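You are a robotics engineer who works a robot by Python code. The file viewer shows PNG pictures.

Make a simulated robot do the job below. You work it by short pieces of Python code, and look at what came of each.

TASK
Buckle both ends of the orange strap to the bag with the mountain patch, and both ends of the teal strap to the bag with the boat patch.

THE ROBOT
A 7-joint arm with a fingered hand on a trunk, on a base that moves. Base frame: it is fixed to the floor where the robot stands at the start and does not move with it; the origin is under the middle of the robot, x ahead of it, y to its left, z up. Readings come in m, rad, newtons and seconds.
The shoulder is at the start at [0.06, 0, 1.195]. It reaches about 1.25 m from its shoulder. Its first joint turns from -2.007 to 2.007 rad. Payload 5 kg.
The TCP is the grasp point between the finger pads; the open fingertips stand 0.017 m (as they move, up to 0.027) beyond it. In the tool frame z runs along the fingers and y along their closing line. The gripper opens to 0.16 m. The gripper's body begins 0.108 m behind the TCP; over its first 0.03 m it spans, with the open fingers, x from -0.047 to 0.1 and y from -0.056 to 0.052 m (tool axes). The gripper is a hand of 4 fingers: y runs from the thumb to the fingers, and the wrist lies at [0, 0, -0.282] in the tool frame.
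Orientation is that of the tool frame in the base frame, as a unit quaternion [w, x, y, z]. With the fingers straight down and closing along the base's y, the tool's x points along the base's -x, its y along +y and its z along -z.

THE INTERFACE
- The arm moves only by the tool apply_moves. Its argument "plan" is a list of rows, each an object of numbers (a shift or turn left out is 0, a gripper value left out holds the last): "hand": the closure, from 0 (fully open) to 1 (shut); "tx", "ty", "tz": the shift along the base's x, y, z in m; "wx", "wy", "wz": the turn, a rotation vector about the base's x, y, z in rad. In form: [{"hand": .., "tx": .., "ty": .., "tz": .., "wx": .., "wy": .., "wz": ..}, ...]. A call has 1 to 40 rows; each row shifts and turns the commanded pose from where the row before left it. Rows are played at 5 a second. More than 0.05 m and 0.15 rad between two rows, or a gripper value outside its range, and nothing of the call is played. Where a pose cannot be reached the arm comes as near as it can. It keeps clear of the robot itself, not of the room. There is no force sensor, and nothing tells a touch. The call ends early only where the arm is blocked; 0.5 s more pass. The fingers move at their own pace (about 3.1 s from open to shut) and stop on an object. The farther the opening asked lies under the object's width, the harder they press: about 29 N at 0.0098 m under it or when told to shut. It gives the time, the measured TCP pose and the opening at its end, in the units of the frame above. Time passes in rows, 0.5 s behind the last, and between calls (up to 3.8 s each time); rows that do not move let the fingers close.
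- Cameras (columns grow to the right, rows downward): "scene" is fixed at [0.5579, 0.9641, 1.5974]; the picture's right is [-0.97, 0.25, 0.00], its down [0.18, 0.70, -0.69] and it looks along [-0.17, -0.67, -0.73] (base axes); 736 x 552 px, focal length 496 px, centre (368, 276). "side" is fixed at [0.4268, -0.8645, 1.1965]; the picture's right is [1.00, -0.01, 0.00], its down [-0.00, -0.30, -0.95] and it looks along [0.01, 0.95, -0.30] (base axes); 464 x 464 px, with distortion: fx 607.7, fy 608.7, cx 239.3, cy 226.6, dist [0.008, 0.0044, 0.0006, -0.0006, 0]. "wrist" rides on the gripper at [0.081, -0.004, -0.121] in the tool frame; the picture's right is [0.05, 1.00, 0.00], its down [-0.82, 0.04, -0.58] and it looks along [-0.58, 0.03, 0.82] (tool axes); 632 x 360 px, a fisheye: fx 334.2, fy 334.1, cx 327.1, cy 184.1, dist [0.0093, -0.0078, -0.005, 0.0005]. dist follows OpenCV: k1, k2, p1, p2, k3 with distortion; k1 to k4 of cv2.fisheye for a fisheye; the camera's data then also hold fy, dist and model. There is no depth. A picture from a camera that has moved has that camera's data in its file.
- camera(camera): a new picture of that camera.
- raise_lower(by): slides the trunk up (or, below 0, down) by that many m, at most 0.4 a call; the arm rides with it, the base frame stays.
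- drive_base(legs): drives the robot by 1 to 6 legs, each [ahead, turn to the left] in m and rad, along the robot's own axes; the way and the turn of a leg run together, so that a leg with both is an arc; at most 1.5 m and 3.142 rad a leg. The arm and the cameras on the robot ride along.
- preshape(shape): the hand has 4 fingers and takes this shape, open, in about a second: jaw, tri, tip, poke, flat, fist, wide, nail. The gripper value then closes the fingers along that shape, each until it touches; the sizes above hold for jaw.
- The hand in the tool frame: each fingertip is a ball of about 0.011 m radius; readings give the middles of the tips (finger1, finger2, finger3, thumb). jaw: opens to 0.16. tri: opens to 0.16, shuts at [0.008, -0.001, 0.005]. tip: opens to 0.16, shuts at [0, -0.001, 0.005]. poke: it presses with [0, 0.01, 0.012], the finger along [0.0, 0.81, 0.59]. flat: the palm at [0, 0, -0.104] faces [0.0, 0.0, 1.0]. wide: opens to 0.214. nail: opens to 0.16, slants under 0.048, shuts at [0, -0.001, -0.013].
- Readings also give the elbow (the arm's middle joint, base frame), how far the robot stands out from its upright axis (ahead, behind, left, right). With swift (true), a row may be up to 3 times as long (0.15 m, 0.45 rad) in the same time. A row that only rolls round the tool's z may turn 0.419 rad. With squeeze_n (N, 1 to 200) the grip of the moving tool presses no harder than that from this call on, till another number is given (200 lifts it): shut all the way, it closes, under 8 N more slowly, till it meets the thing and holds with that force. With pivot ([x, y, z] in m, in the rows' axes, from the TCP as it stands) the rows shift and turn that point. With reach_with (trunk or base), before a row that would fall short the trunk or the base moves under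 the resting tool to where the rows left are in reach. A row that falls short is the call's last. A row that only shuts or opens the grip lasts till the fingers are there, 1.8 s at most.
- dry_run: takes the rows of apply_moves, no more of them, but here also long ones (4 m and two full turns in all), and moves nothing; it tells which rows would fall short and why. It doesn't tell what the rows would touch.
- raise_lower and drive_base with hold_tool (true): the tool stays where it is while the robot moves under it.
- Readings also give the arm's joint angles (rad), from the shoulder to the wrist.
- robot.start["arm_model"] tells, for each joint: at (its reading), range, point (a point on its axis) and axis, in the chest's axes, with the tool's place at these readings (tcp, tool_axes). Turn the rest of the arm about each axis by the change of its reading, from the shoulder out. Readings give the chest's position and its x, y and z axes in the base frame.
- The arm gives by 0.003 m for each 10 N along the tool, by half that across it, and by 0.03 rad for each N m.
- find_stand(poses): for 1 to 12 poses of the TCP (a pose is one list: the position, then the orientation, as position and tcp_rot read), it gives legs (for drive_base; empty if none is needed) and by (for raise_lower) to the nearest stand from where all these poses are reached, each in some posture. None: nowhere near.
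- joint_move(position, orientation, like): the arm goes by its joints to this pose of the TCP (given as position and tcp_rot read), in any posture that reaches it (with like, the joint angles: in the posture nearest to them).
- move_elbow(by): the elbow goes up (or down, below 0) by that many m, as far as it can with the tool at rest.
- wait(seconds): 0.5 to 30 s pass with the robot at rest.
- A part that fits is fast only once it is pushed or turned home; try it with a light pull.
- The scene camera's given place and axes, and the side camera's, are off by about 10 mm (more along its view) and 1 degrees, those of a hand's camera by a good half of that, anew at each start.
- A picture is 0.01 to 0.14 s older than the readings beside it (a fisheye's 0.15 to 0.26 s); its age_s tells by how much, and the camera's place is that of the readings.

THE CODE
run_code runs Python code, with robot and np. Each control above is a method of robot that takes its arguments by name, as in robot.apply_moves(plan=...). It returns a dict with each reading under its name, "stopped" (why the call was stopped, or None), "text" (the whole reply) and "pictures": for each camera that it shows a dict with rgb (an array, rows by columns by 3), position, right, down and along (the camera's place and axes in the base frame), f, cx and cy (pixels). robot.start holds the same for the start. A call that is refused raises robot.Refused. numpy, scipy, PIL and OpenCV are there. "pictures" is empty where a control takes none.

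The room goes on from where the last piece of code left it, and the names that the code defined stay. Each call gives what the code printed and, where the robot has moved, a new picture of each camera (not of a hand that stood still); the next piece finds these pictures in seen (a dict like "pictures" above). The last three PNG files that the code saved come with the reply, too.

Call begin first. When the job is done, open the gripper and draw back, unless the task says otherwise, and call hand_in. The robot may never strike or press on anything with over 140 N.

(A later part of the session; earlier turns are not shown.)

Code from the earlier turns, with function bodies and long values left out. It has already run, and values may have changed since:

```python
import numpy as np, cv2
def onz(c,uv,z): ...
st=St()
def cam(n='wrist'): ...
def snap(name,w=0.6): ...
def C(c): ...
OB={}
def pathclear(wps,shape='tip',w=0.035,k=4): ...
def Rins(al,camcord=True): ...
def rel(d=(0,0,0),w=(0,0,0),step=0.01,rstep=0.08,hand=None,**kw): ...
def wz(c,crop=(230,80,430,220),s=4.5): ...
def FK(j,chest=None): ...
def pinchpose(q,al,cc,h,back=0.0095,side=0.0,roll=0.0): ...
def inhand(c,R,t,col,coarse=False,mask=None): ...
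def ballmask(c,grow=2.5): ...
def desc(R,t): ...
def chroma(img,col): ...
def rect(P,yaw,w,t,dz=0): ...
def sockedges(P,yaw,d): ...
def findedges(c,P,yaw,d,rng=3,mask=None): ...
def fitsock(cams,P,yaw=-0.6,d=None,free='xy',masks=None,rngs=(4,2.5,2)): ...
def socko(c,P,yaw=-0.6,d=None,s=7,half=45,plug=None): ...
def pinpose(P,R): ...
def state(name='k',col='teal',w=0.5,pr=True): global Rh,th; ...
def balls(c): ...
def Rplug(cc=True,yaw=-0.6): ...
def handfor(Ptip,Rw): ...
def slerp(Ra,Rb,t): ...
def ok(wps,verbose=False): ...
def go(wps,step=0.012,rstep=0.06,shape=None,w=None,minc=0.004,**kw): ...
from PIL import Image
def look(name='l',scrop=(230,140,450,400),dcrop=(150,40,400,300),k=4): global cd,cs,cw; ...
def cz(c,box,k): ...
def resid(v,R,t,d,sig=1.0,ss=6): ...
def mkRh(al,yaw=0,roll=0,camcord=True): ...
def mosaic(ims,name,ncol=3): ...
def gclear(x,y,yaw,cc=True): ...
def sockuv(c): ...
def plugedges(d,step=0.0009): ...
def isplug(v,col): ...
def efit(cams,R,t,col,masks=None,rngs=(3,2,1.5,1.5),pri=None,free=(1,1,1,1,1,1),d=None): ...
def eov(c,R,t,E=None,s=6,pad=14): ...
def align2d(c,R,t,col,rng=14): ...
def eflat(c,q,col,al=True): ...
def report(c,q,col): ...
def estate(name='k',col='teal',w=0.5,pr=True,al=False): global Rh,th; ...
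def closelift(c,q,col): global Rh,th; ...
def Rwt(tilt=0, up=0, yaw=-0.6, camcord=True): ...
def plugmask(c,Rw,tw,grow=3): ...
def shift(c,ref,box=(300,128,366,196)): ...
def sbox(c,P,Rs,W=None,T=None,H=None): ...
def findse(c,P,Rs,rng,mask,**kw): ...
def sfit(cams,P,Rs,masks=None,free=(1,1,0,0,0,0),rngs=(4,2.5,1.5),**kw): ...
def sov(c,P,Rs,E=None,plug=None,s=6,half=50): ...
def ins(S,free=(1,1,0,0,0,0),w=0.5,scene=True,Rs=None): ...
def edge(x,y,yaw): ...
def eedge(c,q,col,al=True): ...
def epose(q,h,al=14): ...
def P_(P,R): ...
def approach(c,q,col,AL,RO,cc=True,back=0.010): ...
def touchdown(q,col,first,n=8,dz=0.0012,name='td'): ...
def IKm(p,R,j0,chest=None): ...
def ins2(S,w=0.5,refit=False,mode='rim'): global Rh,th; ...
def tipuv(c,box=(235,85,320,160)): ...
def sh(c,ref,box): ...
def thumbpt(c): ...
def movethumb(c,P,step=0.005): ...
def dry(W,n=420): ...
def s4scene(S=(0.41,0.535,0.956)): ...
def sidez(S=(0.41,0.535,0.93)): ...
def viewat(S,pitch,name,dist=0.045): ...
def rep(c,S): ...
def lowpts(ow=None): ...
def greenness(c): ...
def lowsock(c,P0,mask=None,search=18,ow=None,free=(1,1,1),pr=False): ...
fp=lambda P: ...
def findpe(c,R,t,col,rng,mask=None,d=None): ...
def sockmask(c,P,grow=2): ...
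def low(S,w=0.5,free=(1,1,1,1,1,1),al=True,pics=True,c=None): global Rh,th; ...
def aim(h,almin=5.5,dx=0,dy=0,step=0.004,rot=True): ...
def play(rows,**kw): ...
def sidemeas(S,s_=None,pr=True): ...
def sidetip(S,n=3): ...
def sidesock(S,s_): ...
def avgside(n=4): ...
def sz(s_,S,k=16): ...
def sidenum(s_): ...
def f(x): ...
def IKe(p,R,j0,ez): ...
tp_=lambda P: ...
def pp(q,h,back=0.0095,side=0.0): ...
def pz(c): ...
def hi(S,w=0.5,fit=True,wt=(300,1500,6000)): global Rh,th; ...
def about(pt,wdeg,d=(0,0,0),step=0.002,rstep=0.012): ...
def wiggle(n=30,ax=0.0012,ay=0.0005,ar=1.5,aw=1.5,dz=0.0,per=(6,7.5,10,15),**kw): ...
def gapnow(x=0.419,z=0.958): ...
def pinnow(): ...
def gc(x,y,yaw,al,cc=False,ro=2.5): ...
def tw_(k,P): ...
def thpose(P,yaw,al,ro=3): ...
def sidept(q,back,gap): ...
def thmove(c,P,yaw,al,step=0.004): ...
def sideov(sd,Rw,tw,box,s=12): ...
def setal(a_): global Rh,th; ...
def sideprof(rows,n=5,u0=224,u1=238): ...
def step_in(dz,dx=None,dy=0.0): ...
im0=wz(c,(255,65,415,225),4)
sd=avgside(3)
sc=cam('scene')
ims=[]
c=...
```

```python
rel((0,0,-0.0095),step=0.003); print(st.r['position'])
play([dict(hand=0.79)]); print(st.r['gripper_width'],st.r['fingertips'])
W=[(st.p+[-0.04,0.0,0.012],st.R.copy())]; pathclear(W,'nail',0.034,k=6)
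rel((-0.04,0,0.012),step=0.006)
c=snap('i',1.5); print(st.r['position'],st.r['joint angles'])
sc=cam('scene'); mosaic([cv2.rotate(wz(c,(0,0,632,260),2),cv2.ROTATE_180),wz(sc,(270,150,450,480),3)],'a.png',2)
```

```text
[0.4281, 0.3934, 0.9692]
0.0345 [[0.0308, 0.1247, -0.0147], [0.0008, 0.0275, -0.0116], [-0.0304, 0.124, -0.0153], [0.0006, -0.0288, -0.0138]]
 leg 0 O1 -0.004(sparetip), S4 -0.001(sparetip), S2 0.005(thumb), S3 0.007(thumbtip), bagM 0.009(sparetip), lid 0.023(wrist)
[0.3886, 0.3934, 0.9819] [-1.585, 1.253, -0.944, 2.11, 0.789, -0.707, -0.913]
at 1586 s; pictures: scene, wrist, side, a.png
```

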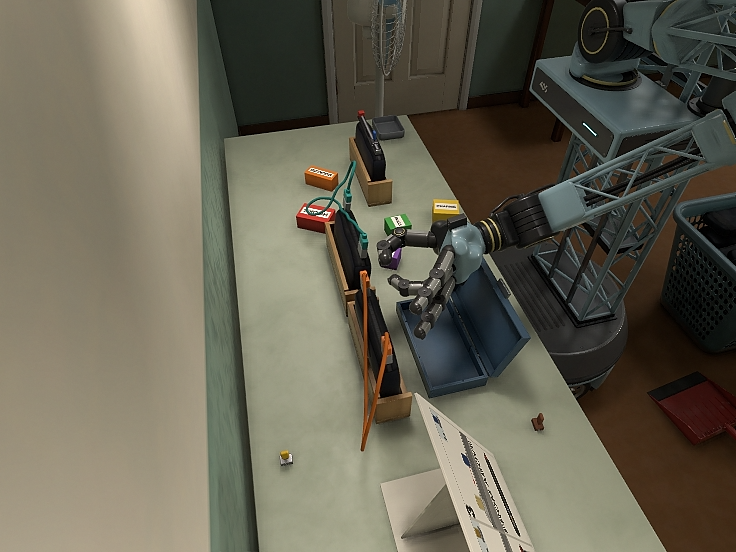

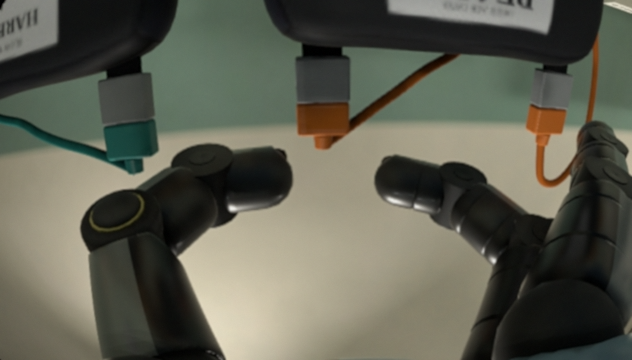

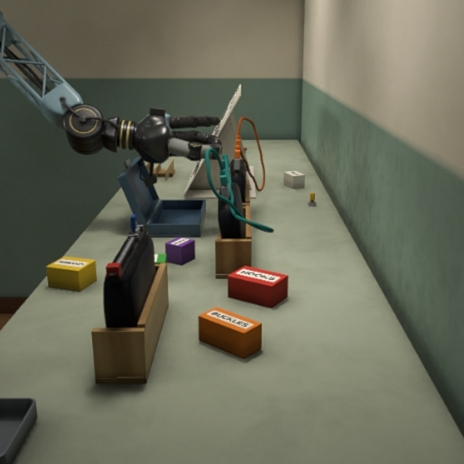

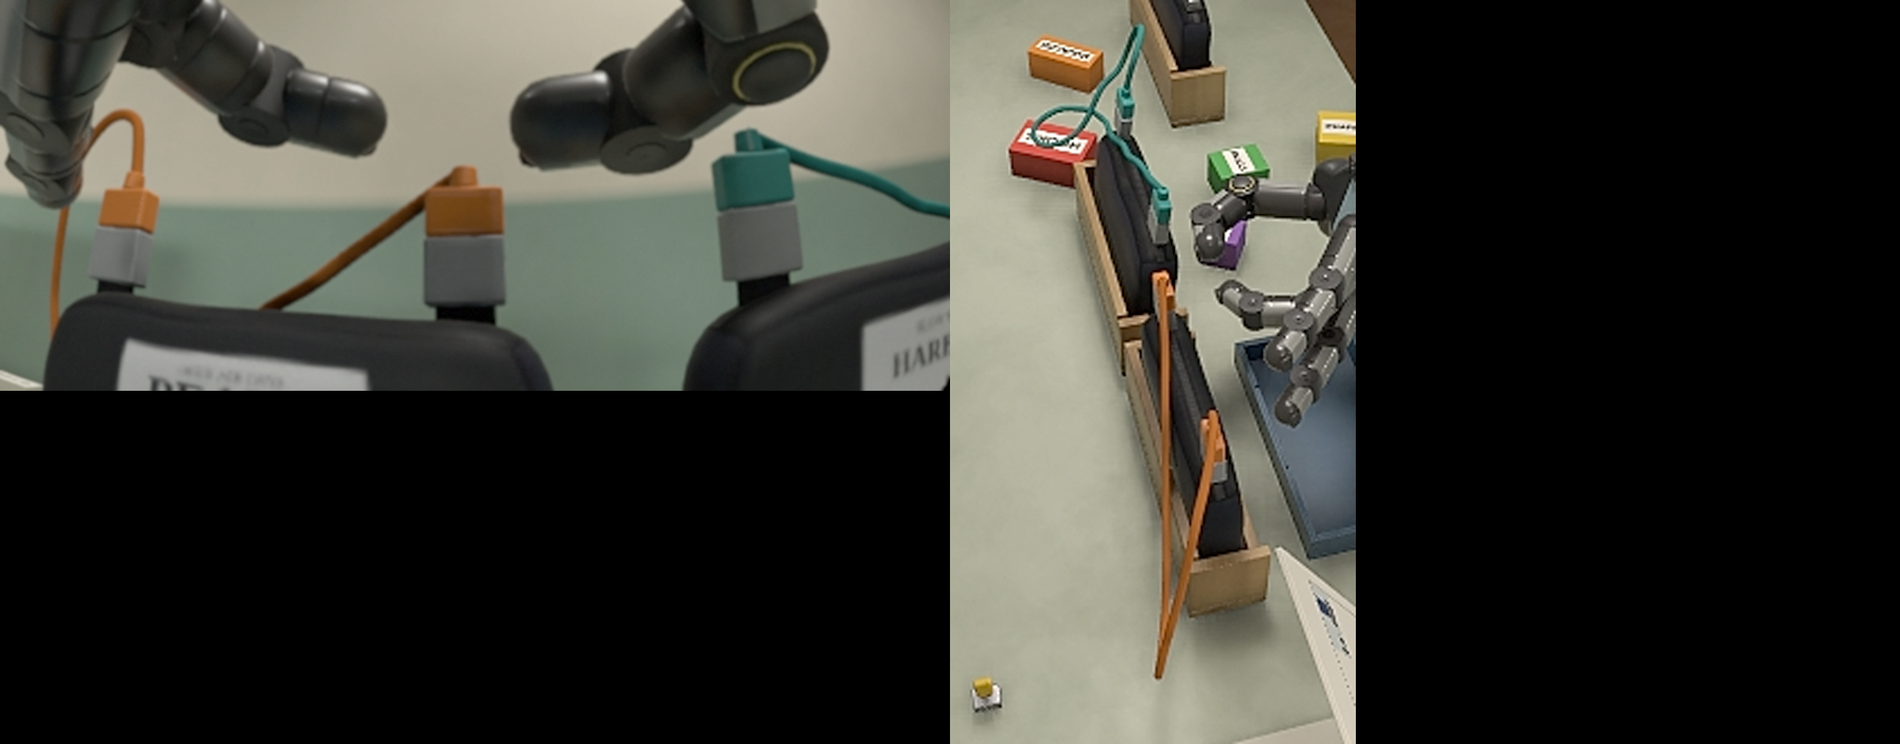

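```python
OB['ocord']=(np.array([0.45,0.58,0.97]),np.array([0.045,0.09,0.065]),np.eye(3))
W=[(st.p+[-0.005,-0.005,0.12],st.R.copy()),(np.array([0.31,0.33,1.09]),Rins(72,False))]
pathclear(W,'nail',0.034,k=4); print(dry(W))
```

```text
leg 0 O1 0.018(sparetip), ocord 0.022(sparetip), S2 0.024(thumb), S3 0.026(thumbtip)
 leg 1 ocord 0.055(sparetip), O1 0.090(sparetip), lid 0.091(cam), S2 0.107(thumb)
every row is in reach
at 1586 s; pictures: scene, wrist, side
```

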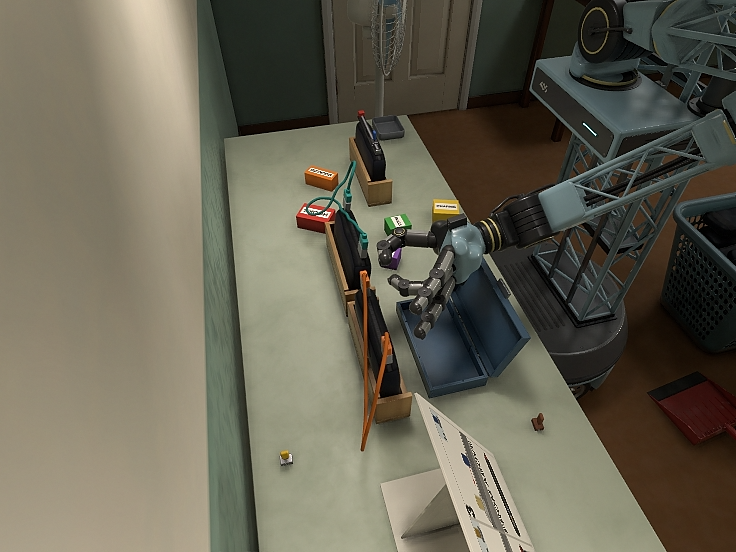

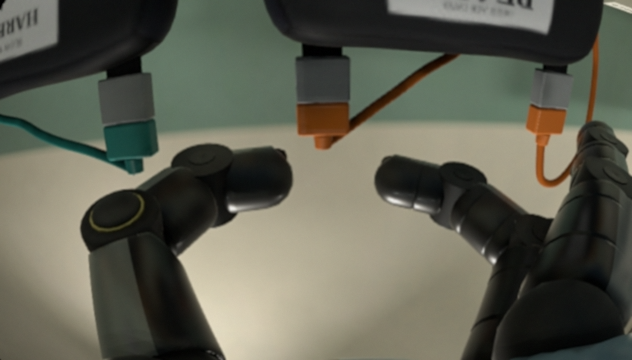

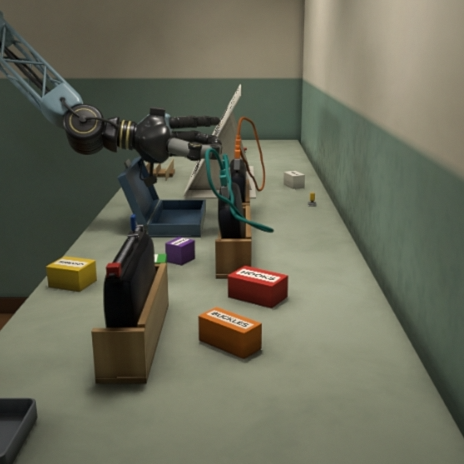

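```python
go(W,step=0.015,rstep=0.06); play([dict(hand=0.0)]); c=snap('i',2.0); print(st.r['position'],st.r['gripper_width'],st.r['joint angles'])
sc=cam('scene'); s0=robot.start['pictures']
Image.fromarray(cv2.rotate(cv2.resize(c['rgb'],None,fx=2.5,fy=2.5,interpolation=cv2.INTER_CUBIC),cv2.ROTATE_180)).save('b.png')
mosaic([wz(s0['scene'],(220,100,580,552),2),wz(sc,(220,100,580,552),2)],'a.png',2)
```

```text
[0.3072, 0.3287, 1.0895] 0.16 [-1.278, 0.476, -0.843, 1.967, 0.333, 0.586, -1.267]
at 1597 s; pictures: scene, wrist, side, b.png, a.png
```

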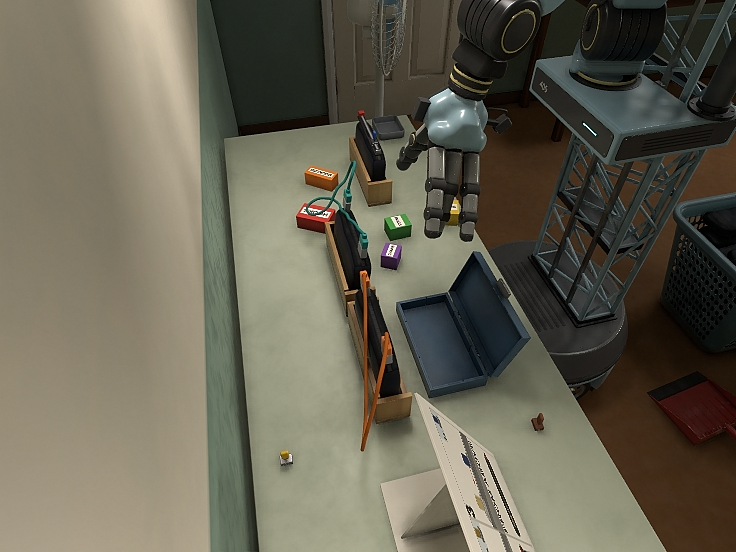

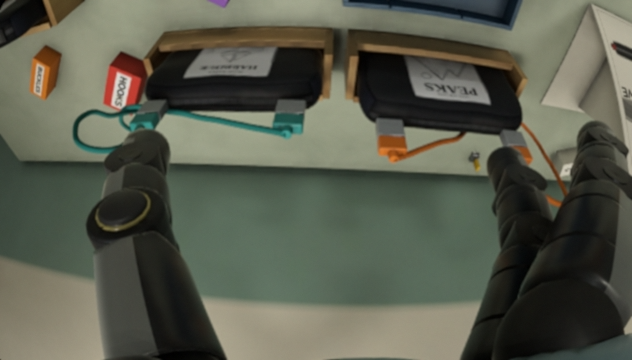

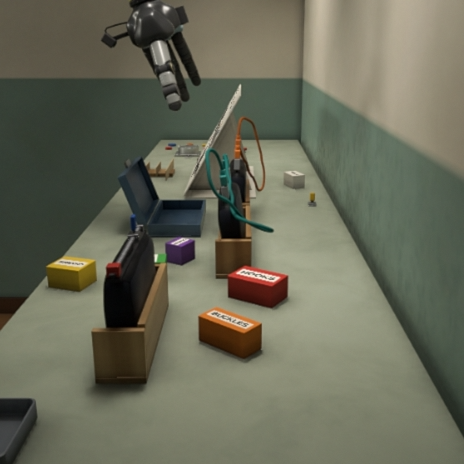

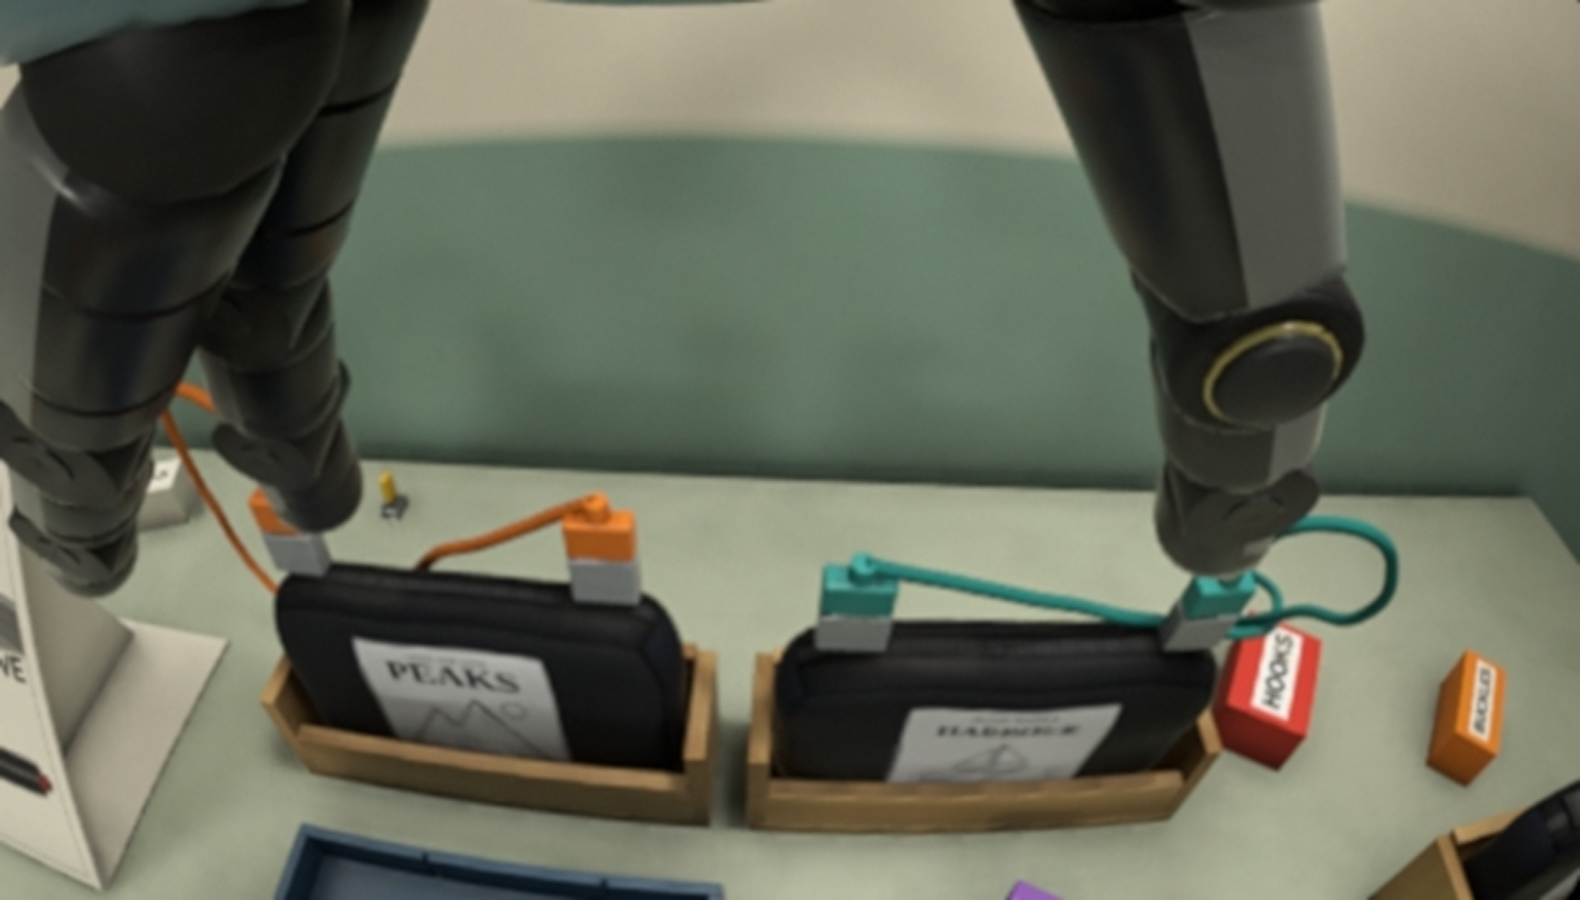

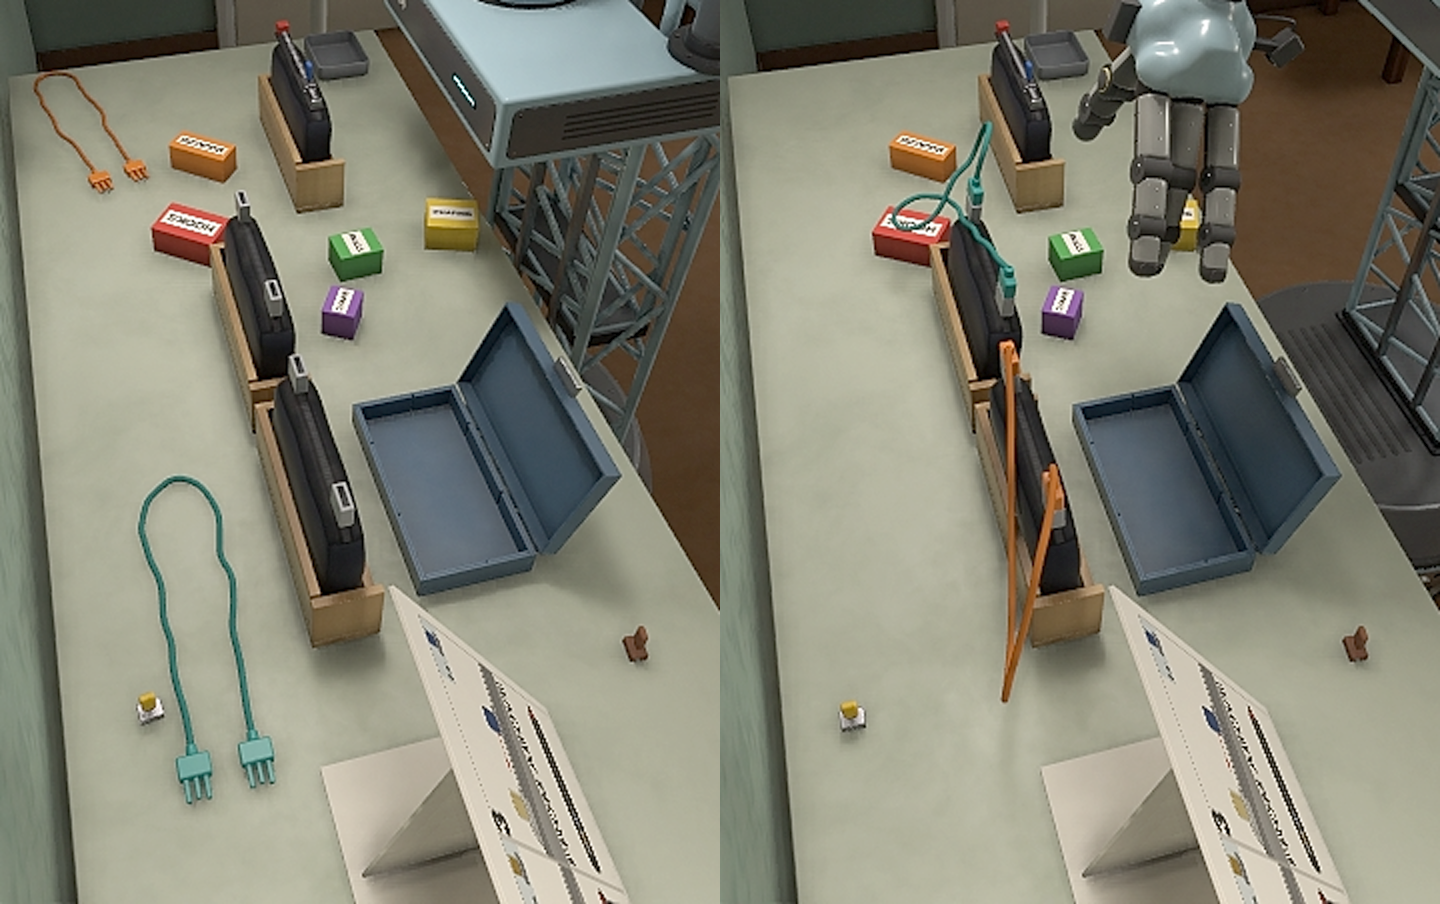

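```python
def avg(name,n=5):
    L=[cam(name) for _ in range(n)]; d=dict(L[0]); d['rgb']=np.mean([x['rgb'] for x in L],0).astype(np.uint8); return d
sc=avg('scene'); sd=avg('side')
mosaic([wz(s0['scene'],(280,440,310,470),20),wz(sc,(271,443,301,473),20),wz(s0['side'],(292,184,324,214),18),wz(sd,(296,184,328,214),18)],'a.png',2)
print(onz(C(sc),(295,457),0.805),onz(C(sc),(286,461),0.805))
```

```text
[0.5942 0.6031 0.805 ] [0.6095 0.606  0.805 ]
at 1597 s; pictures: a.png
```

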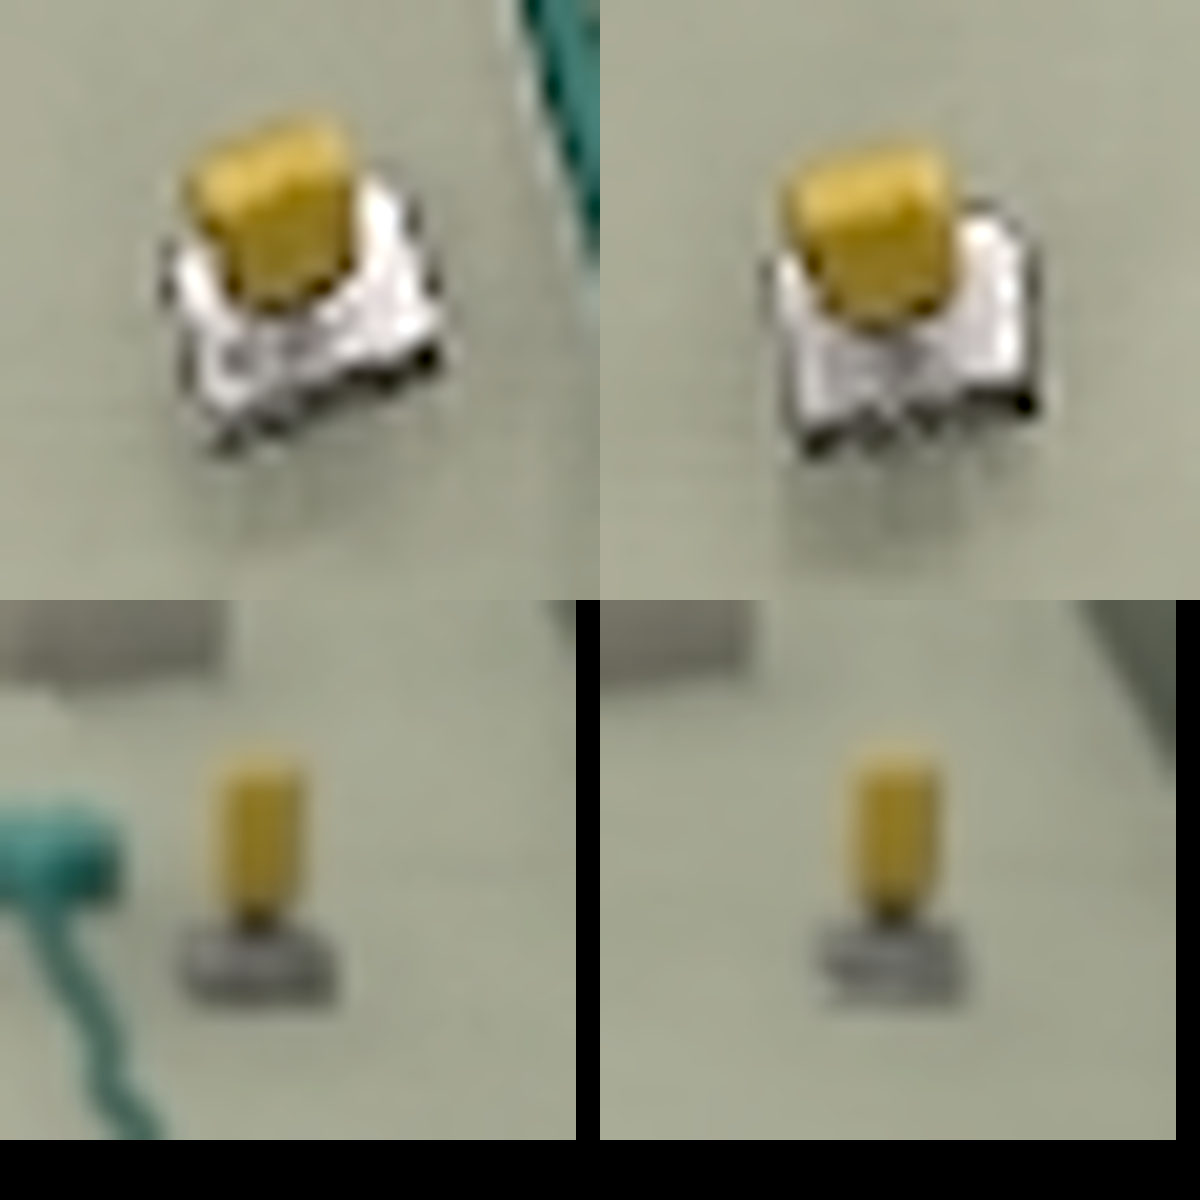

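```python
W=[(st.p+[-0.03,0,0.09],st.R.copy())]; print(dry(W)); go(W,step=0.02); c=snap('i',3.0); print(st.r['position'],st.r['gripper_width'])
sc=avg('scene',3); Image.fromarray(cv2.rotate(wz(c,(60,0,580,170),3),cv2.ROTATE_180)).save('b.png')
```

```text
every row is in reach
[0.2792, 0.3281, 1.1805] 0.16
at 1601 s; pictures: scene, wrist, side, b.png
```

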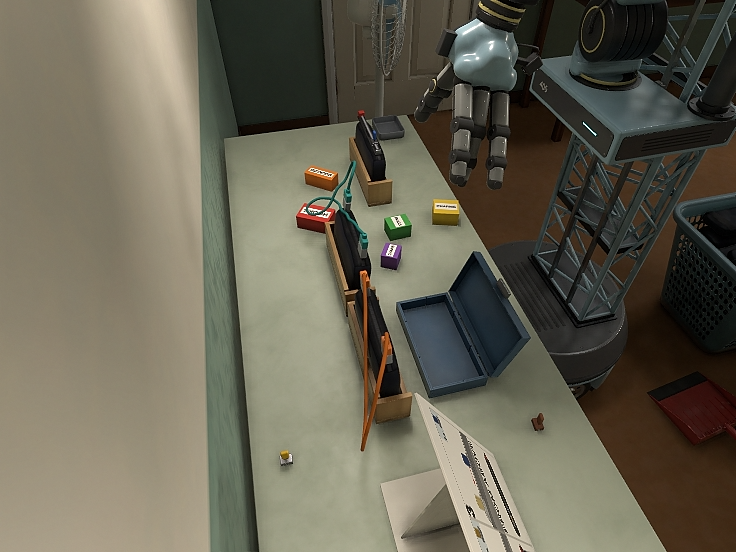

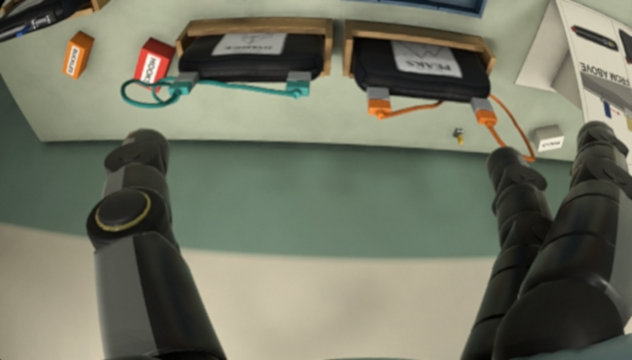

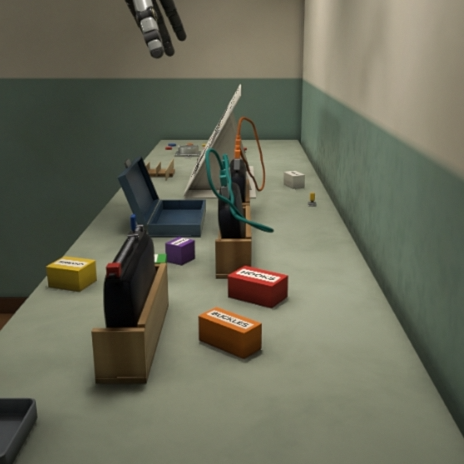

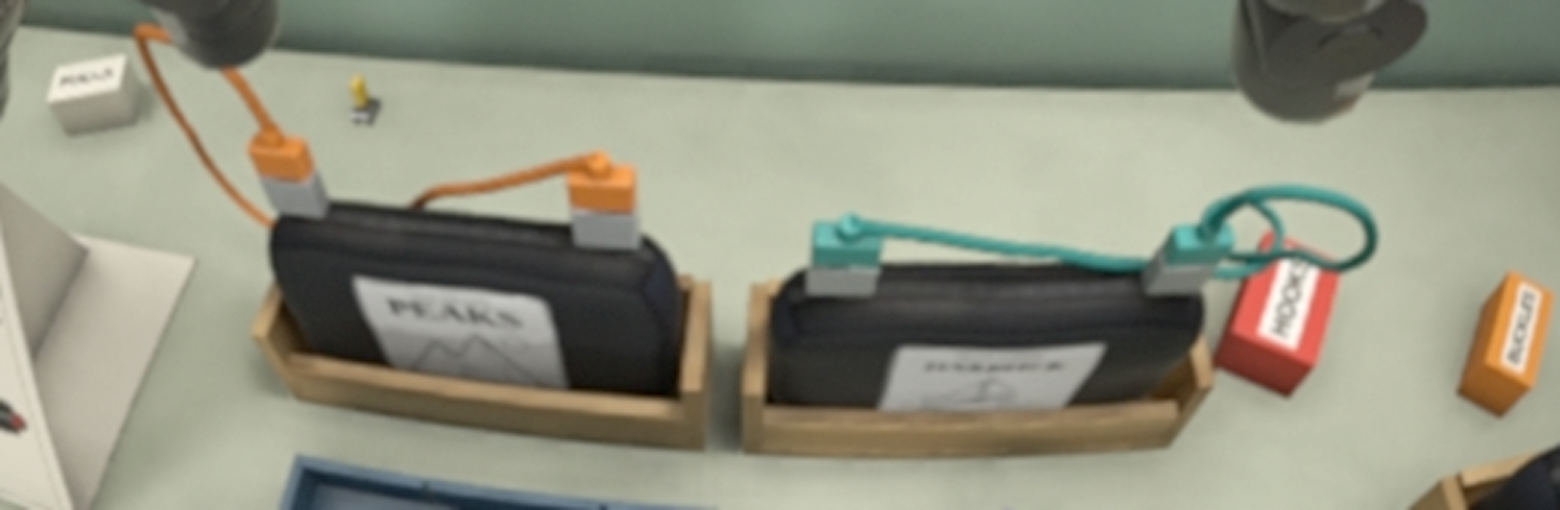

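Request:
hand_in()

```text
Handed in.
```

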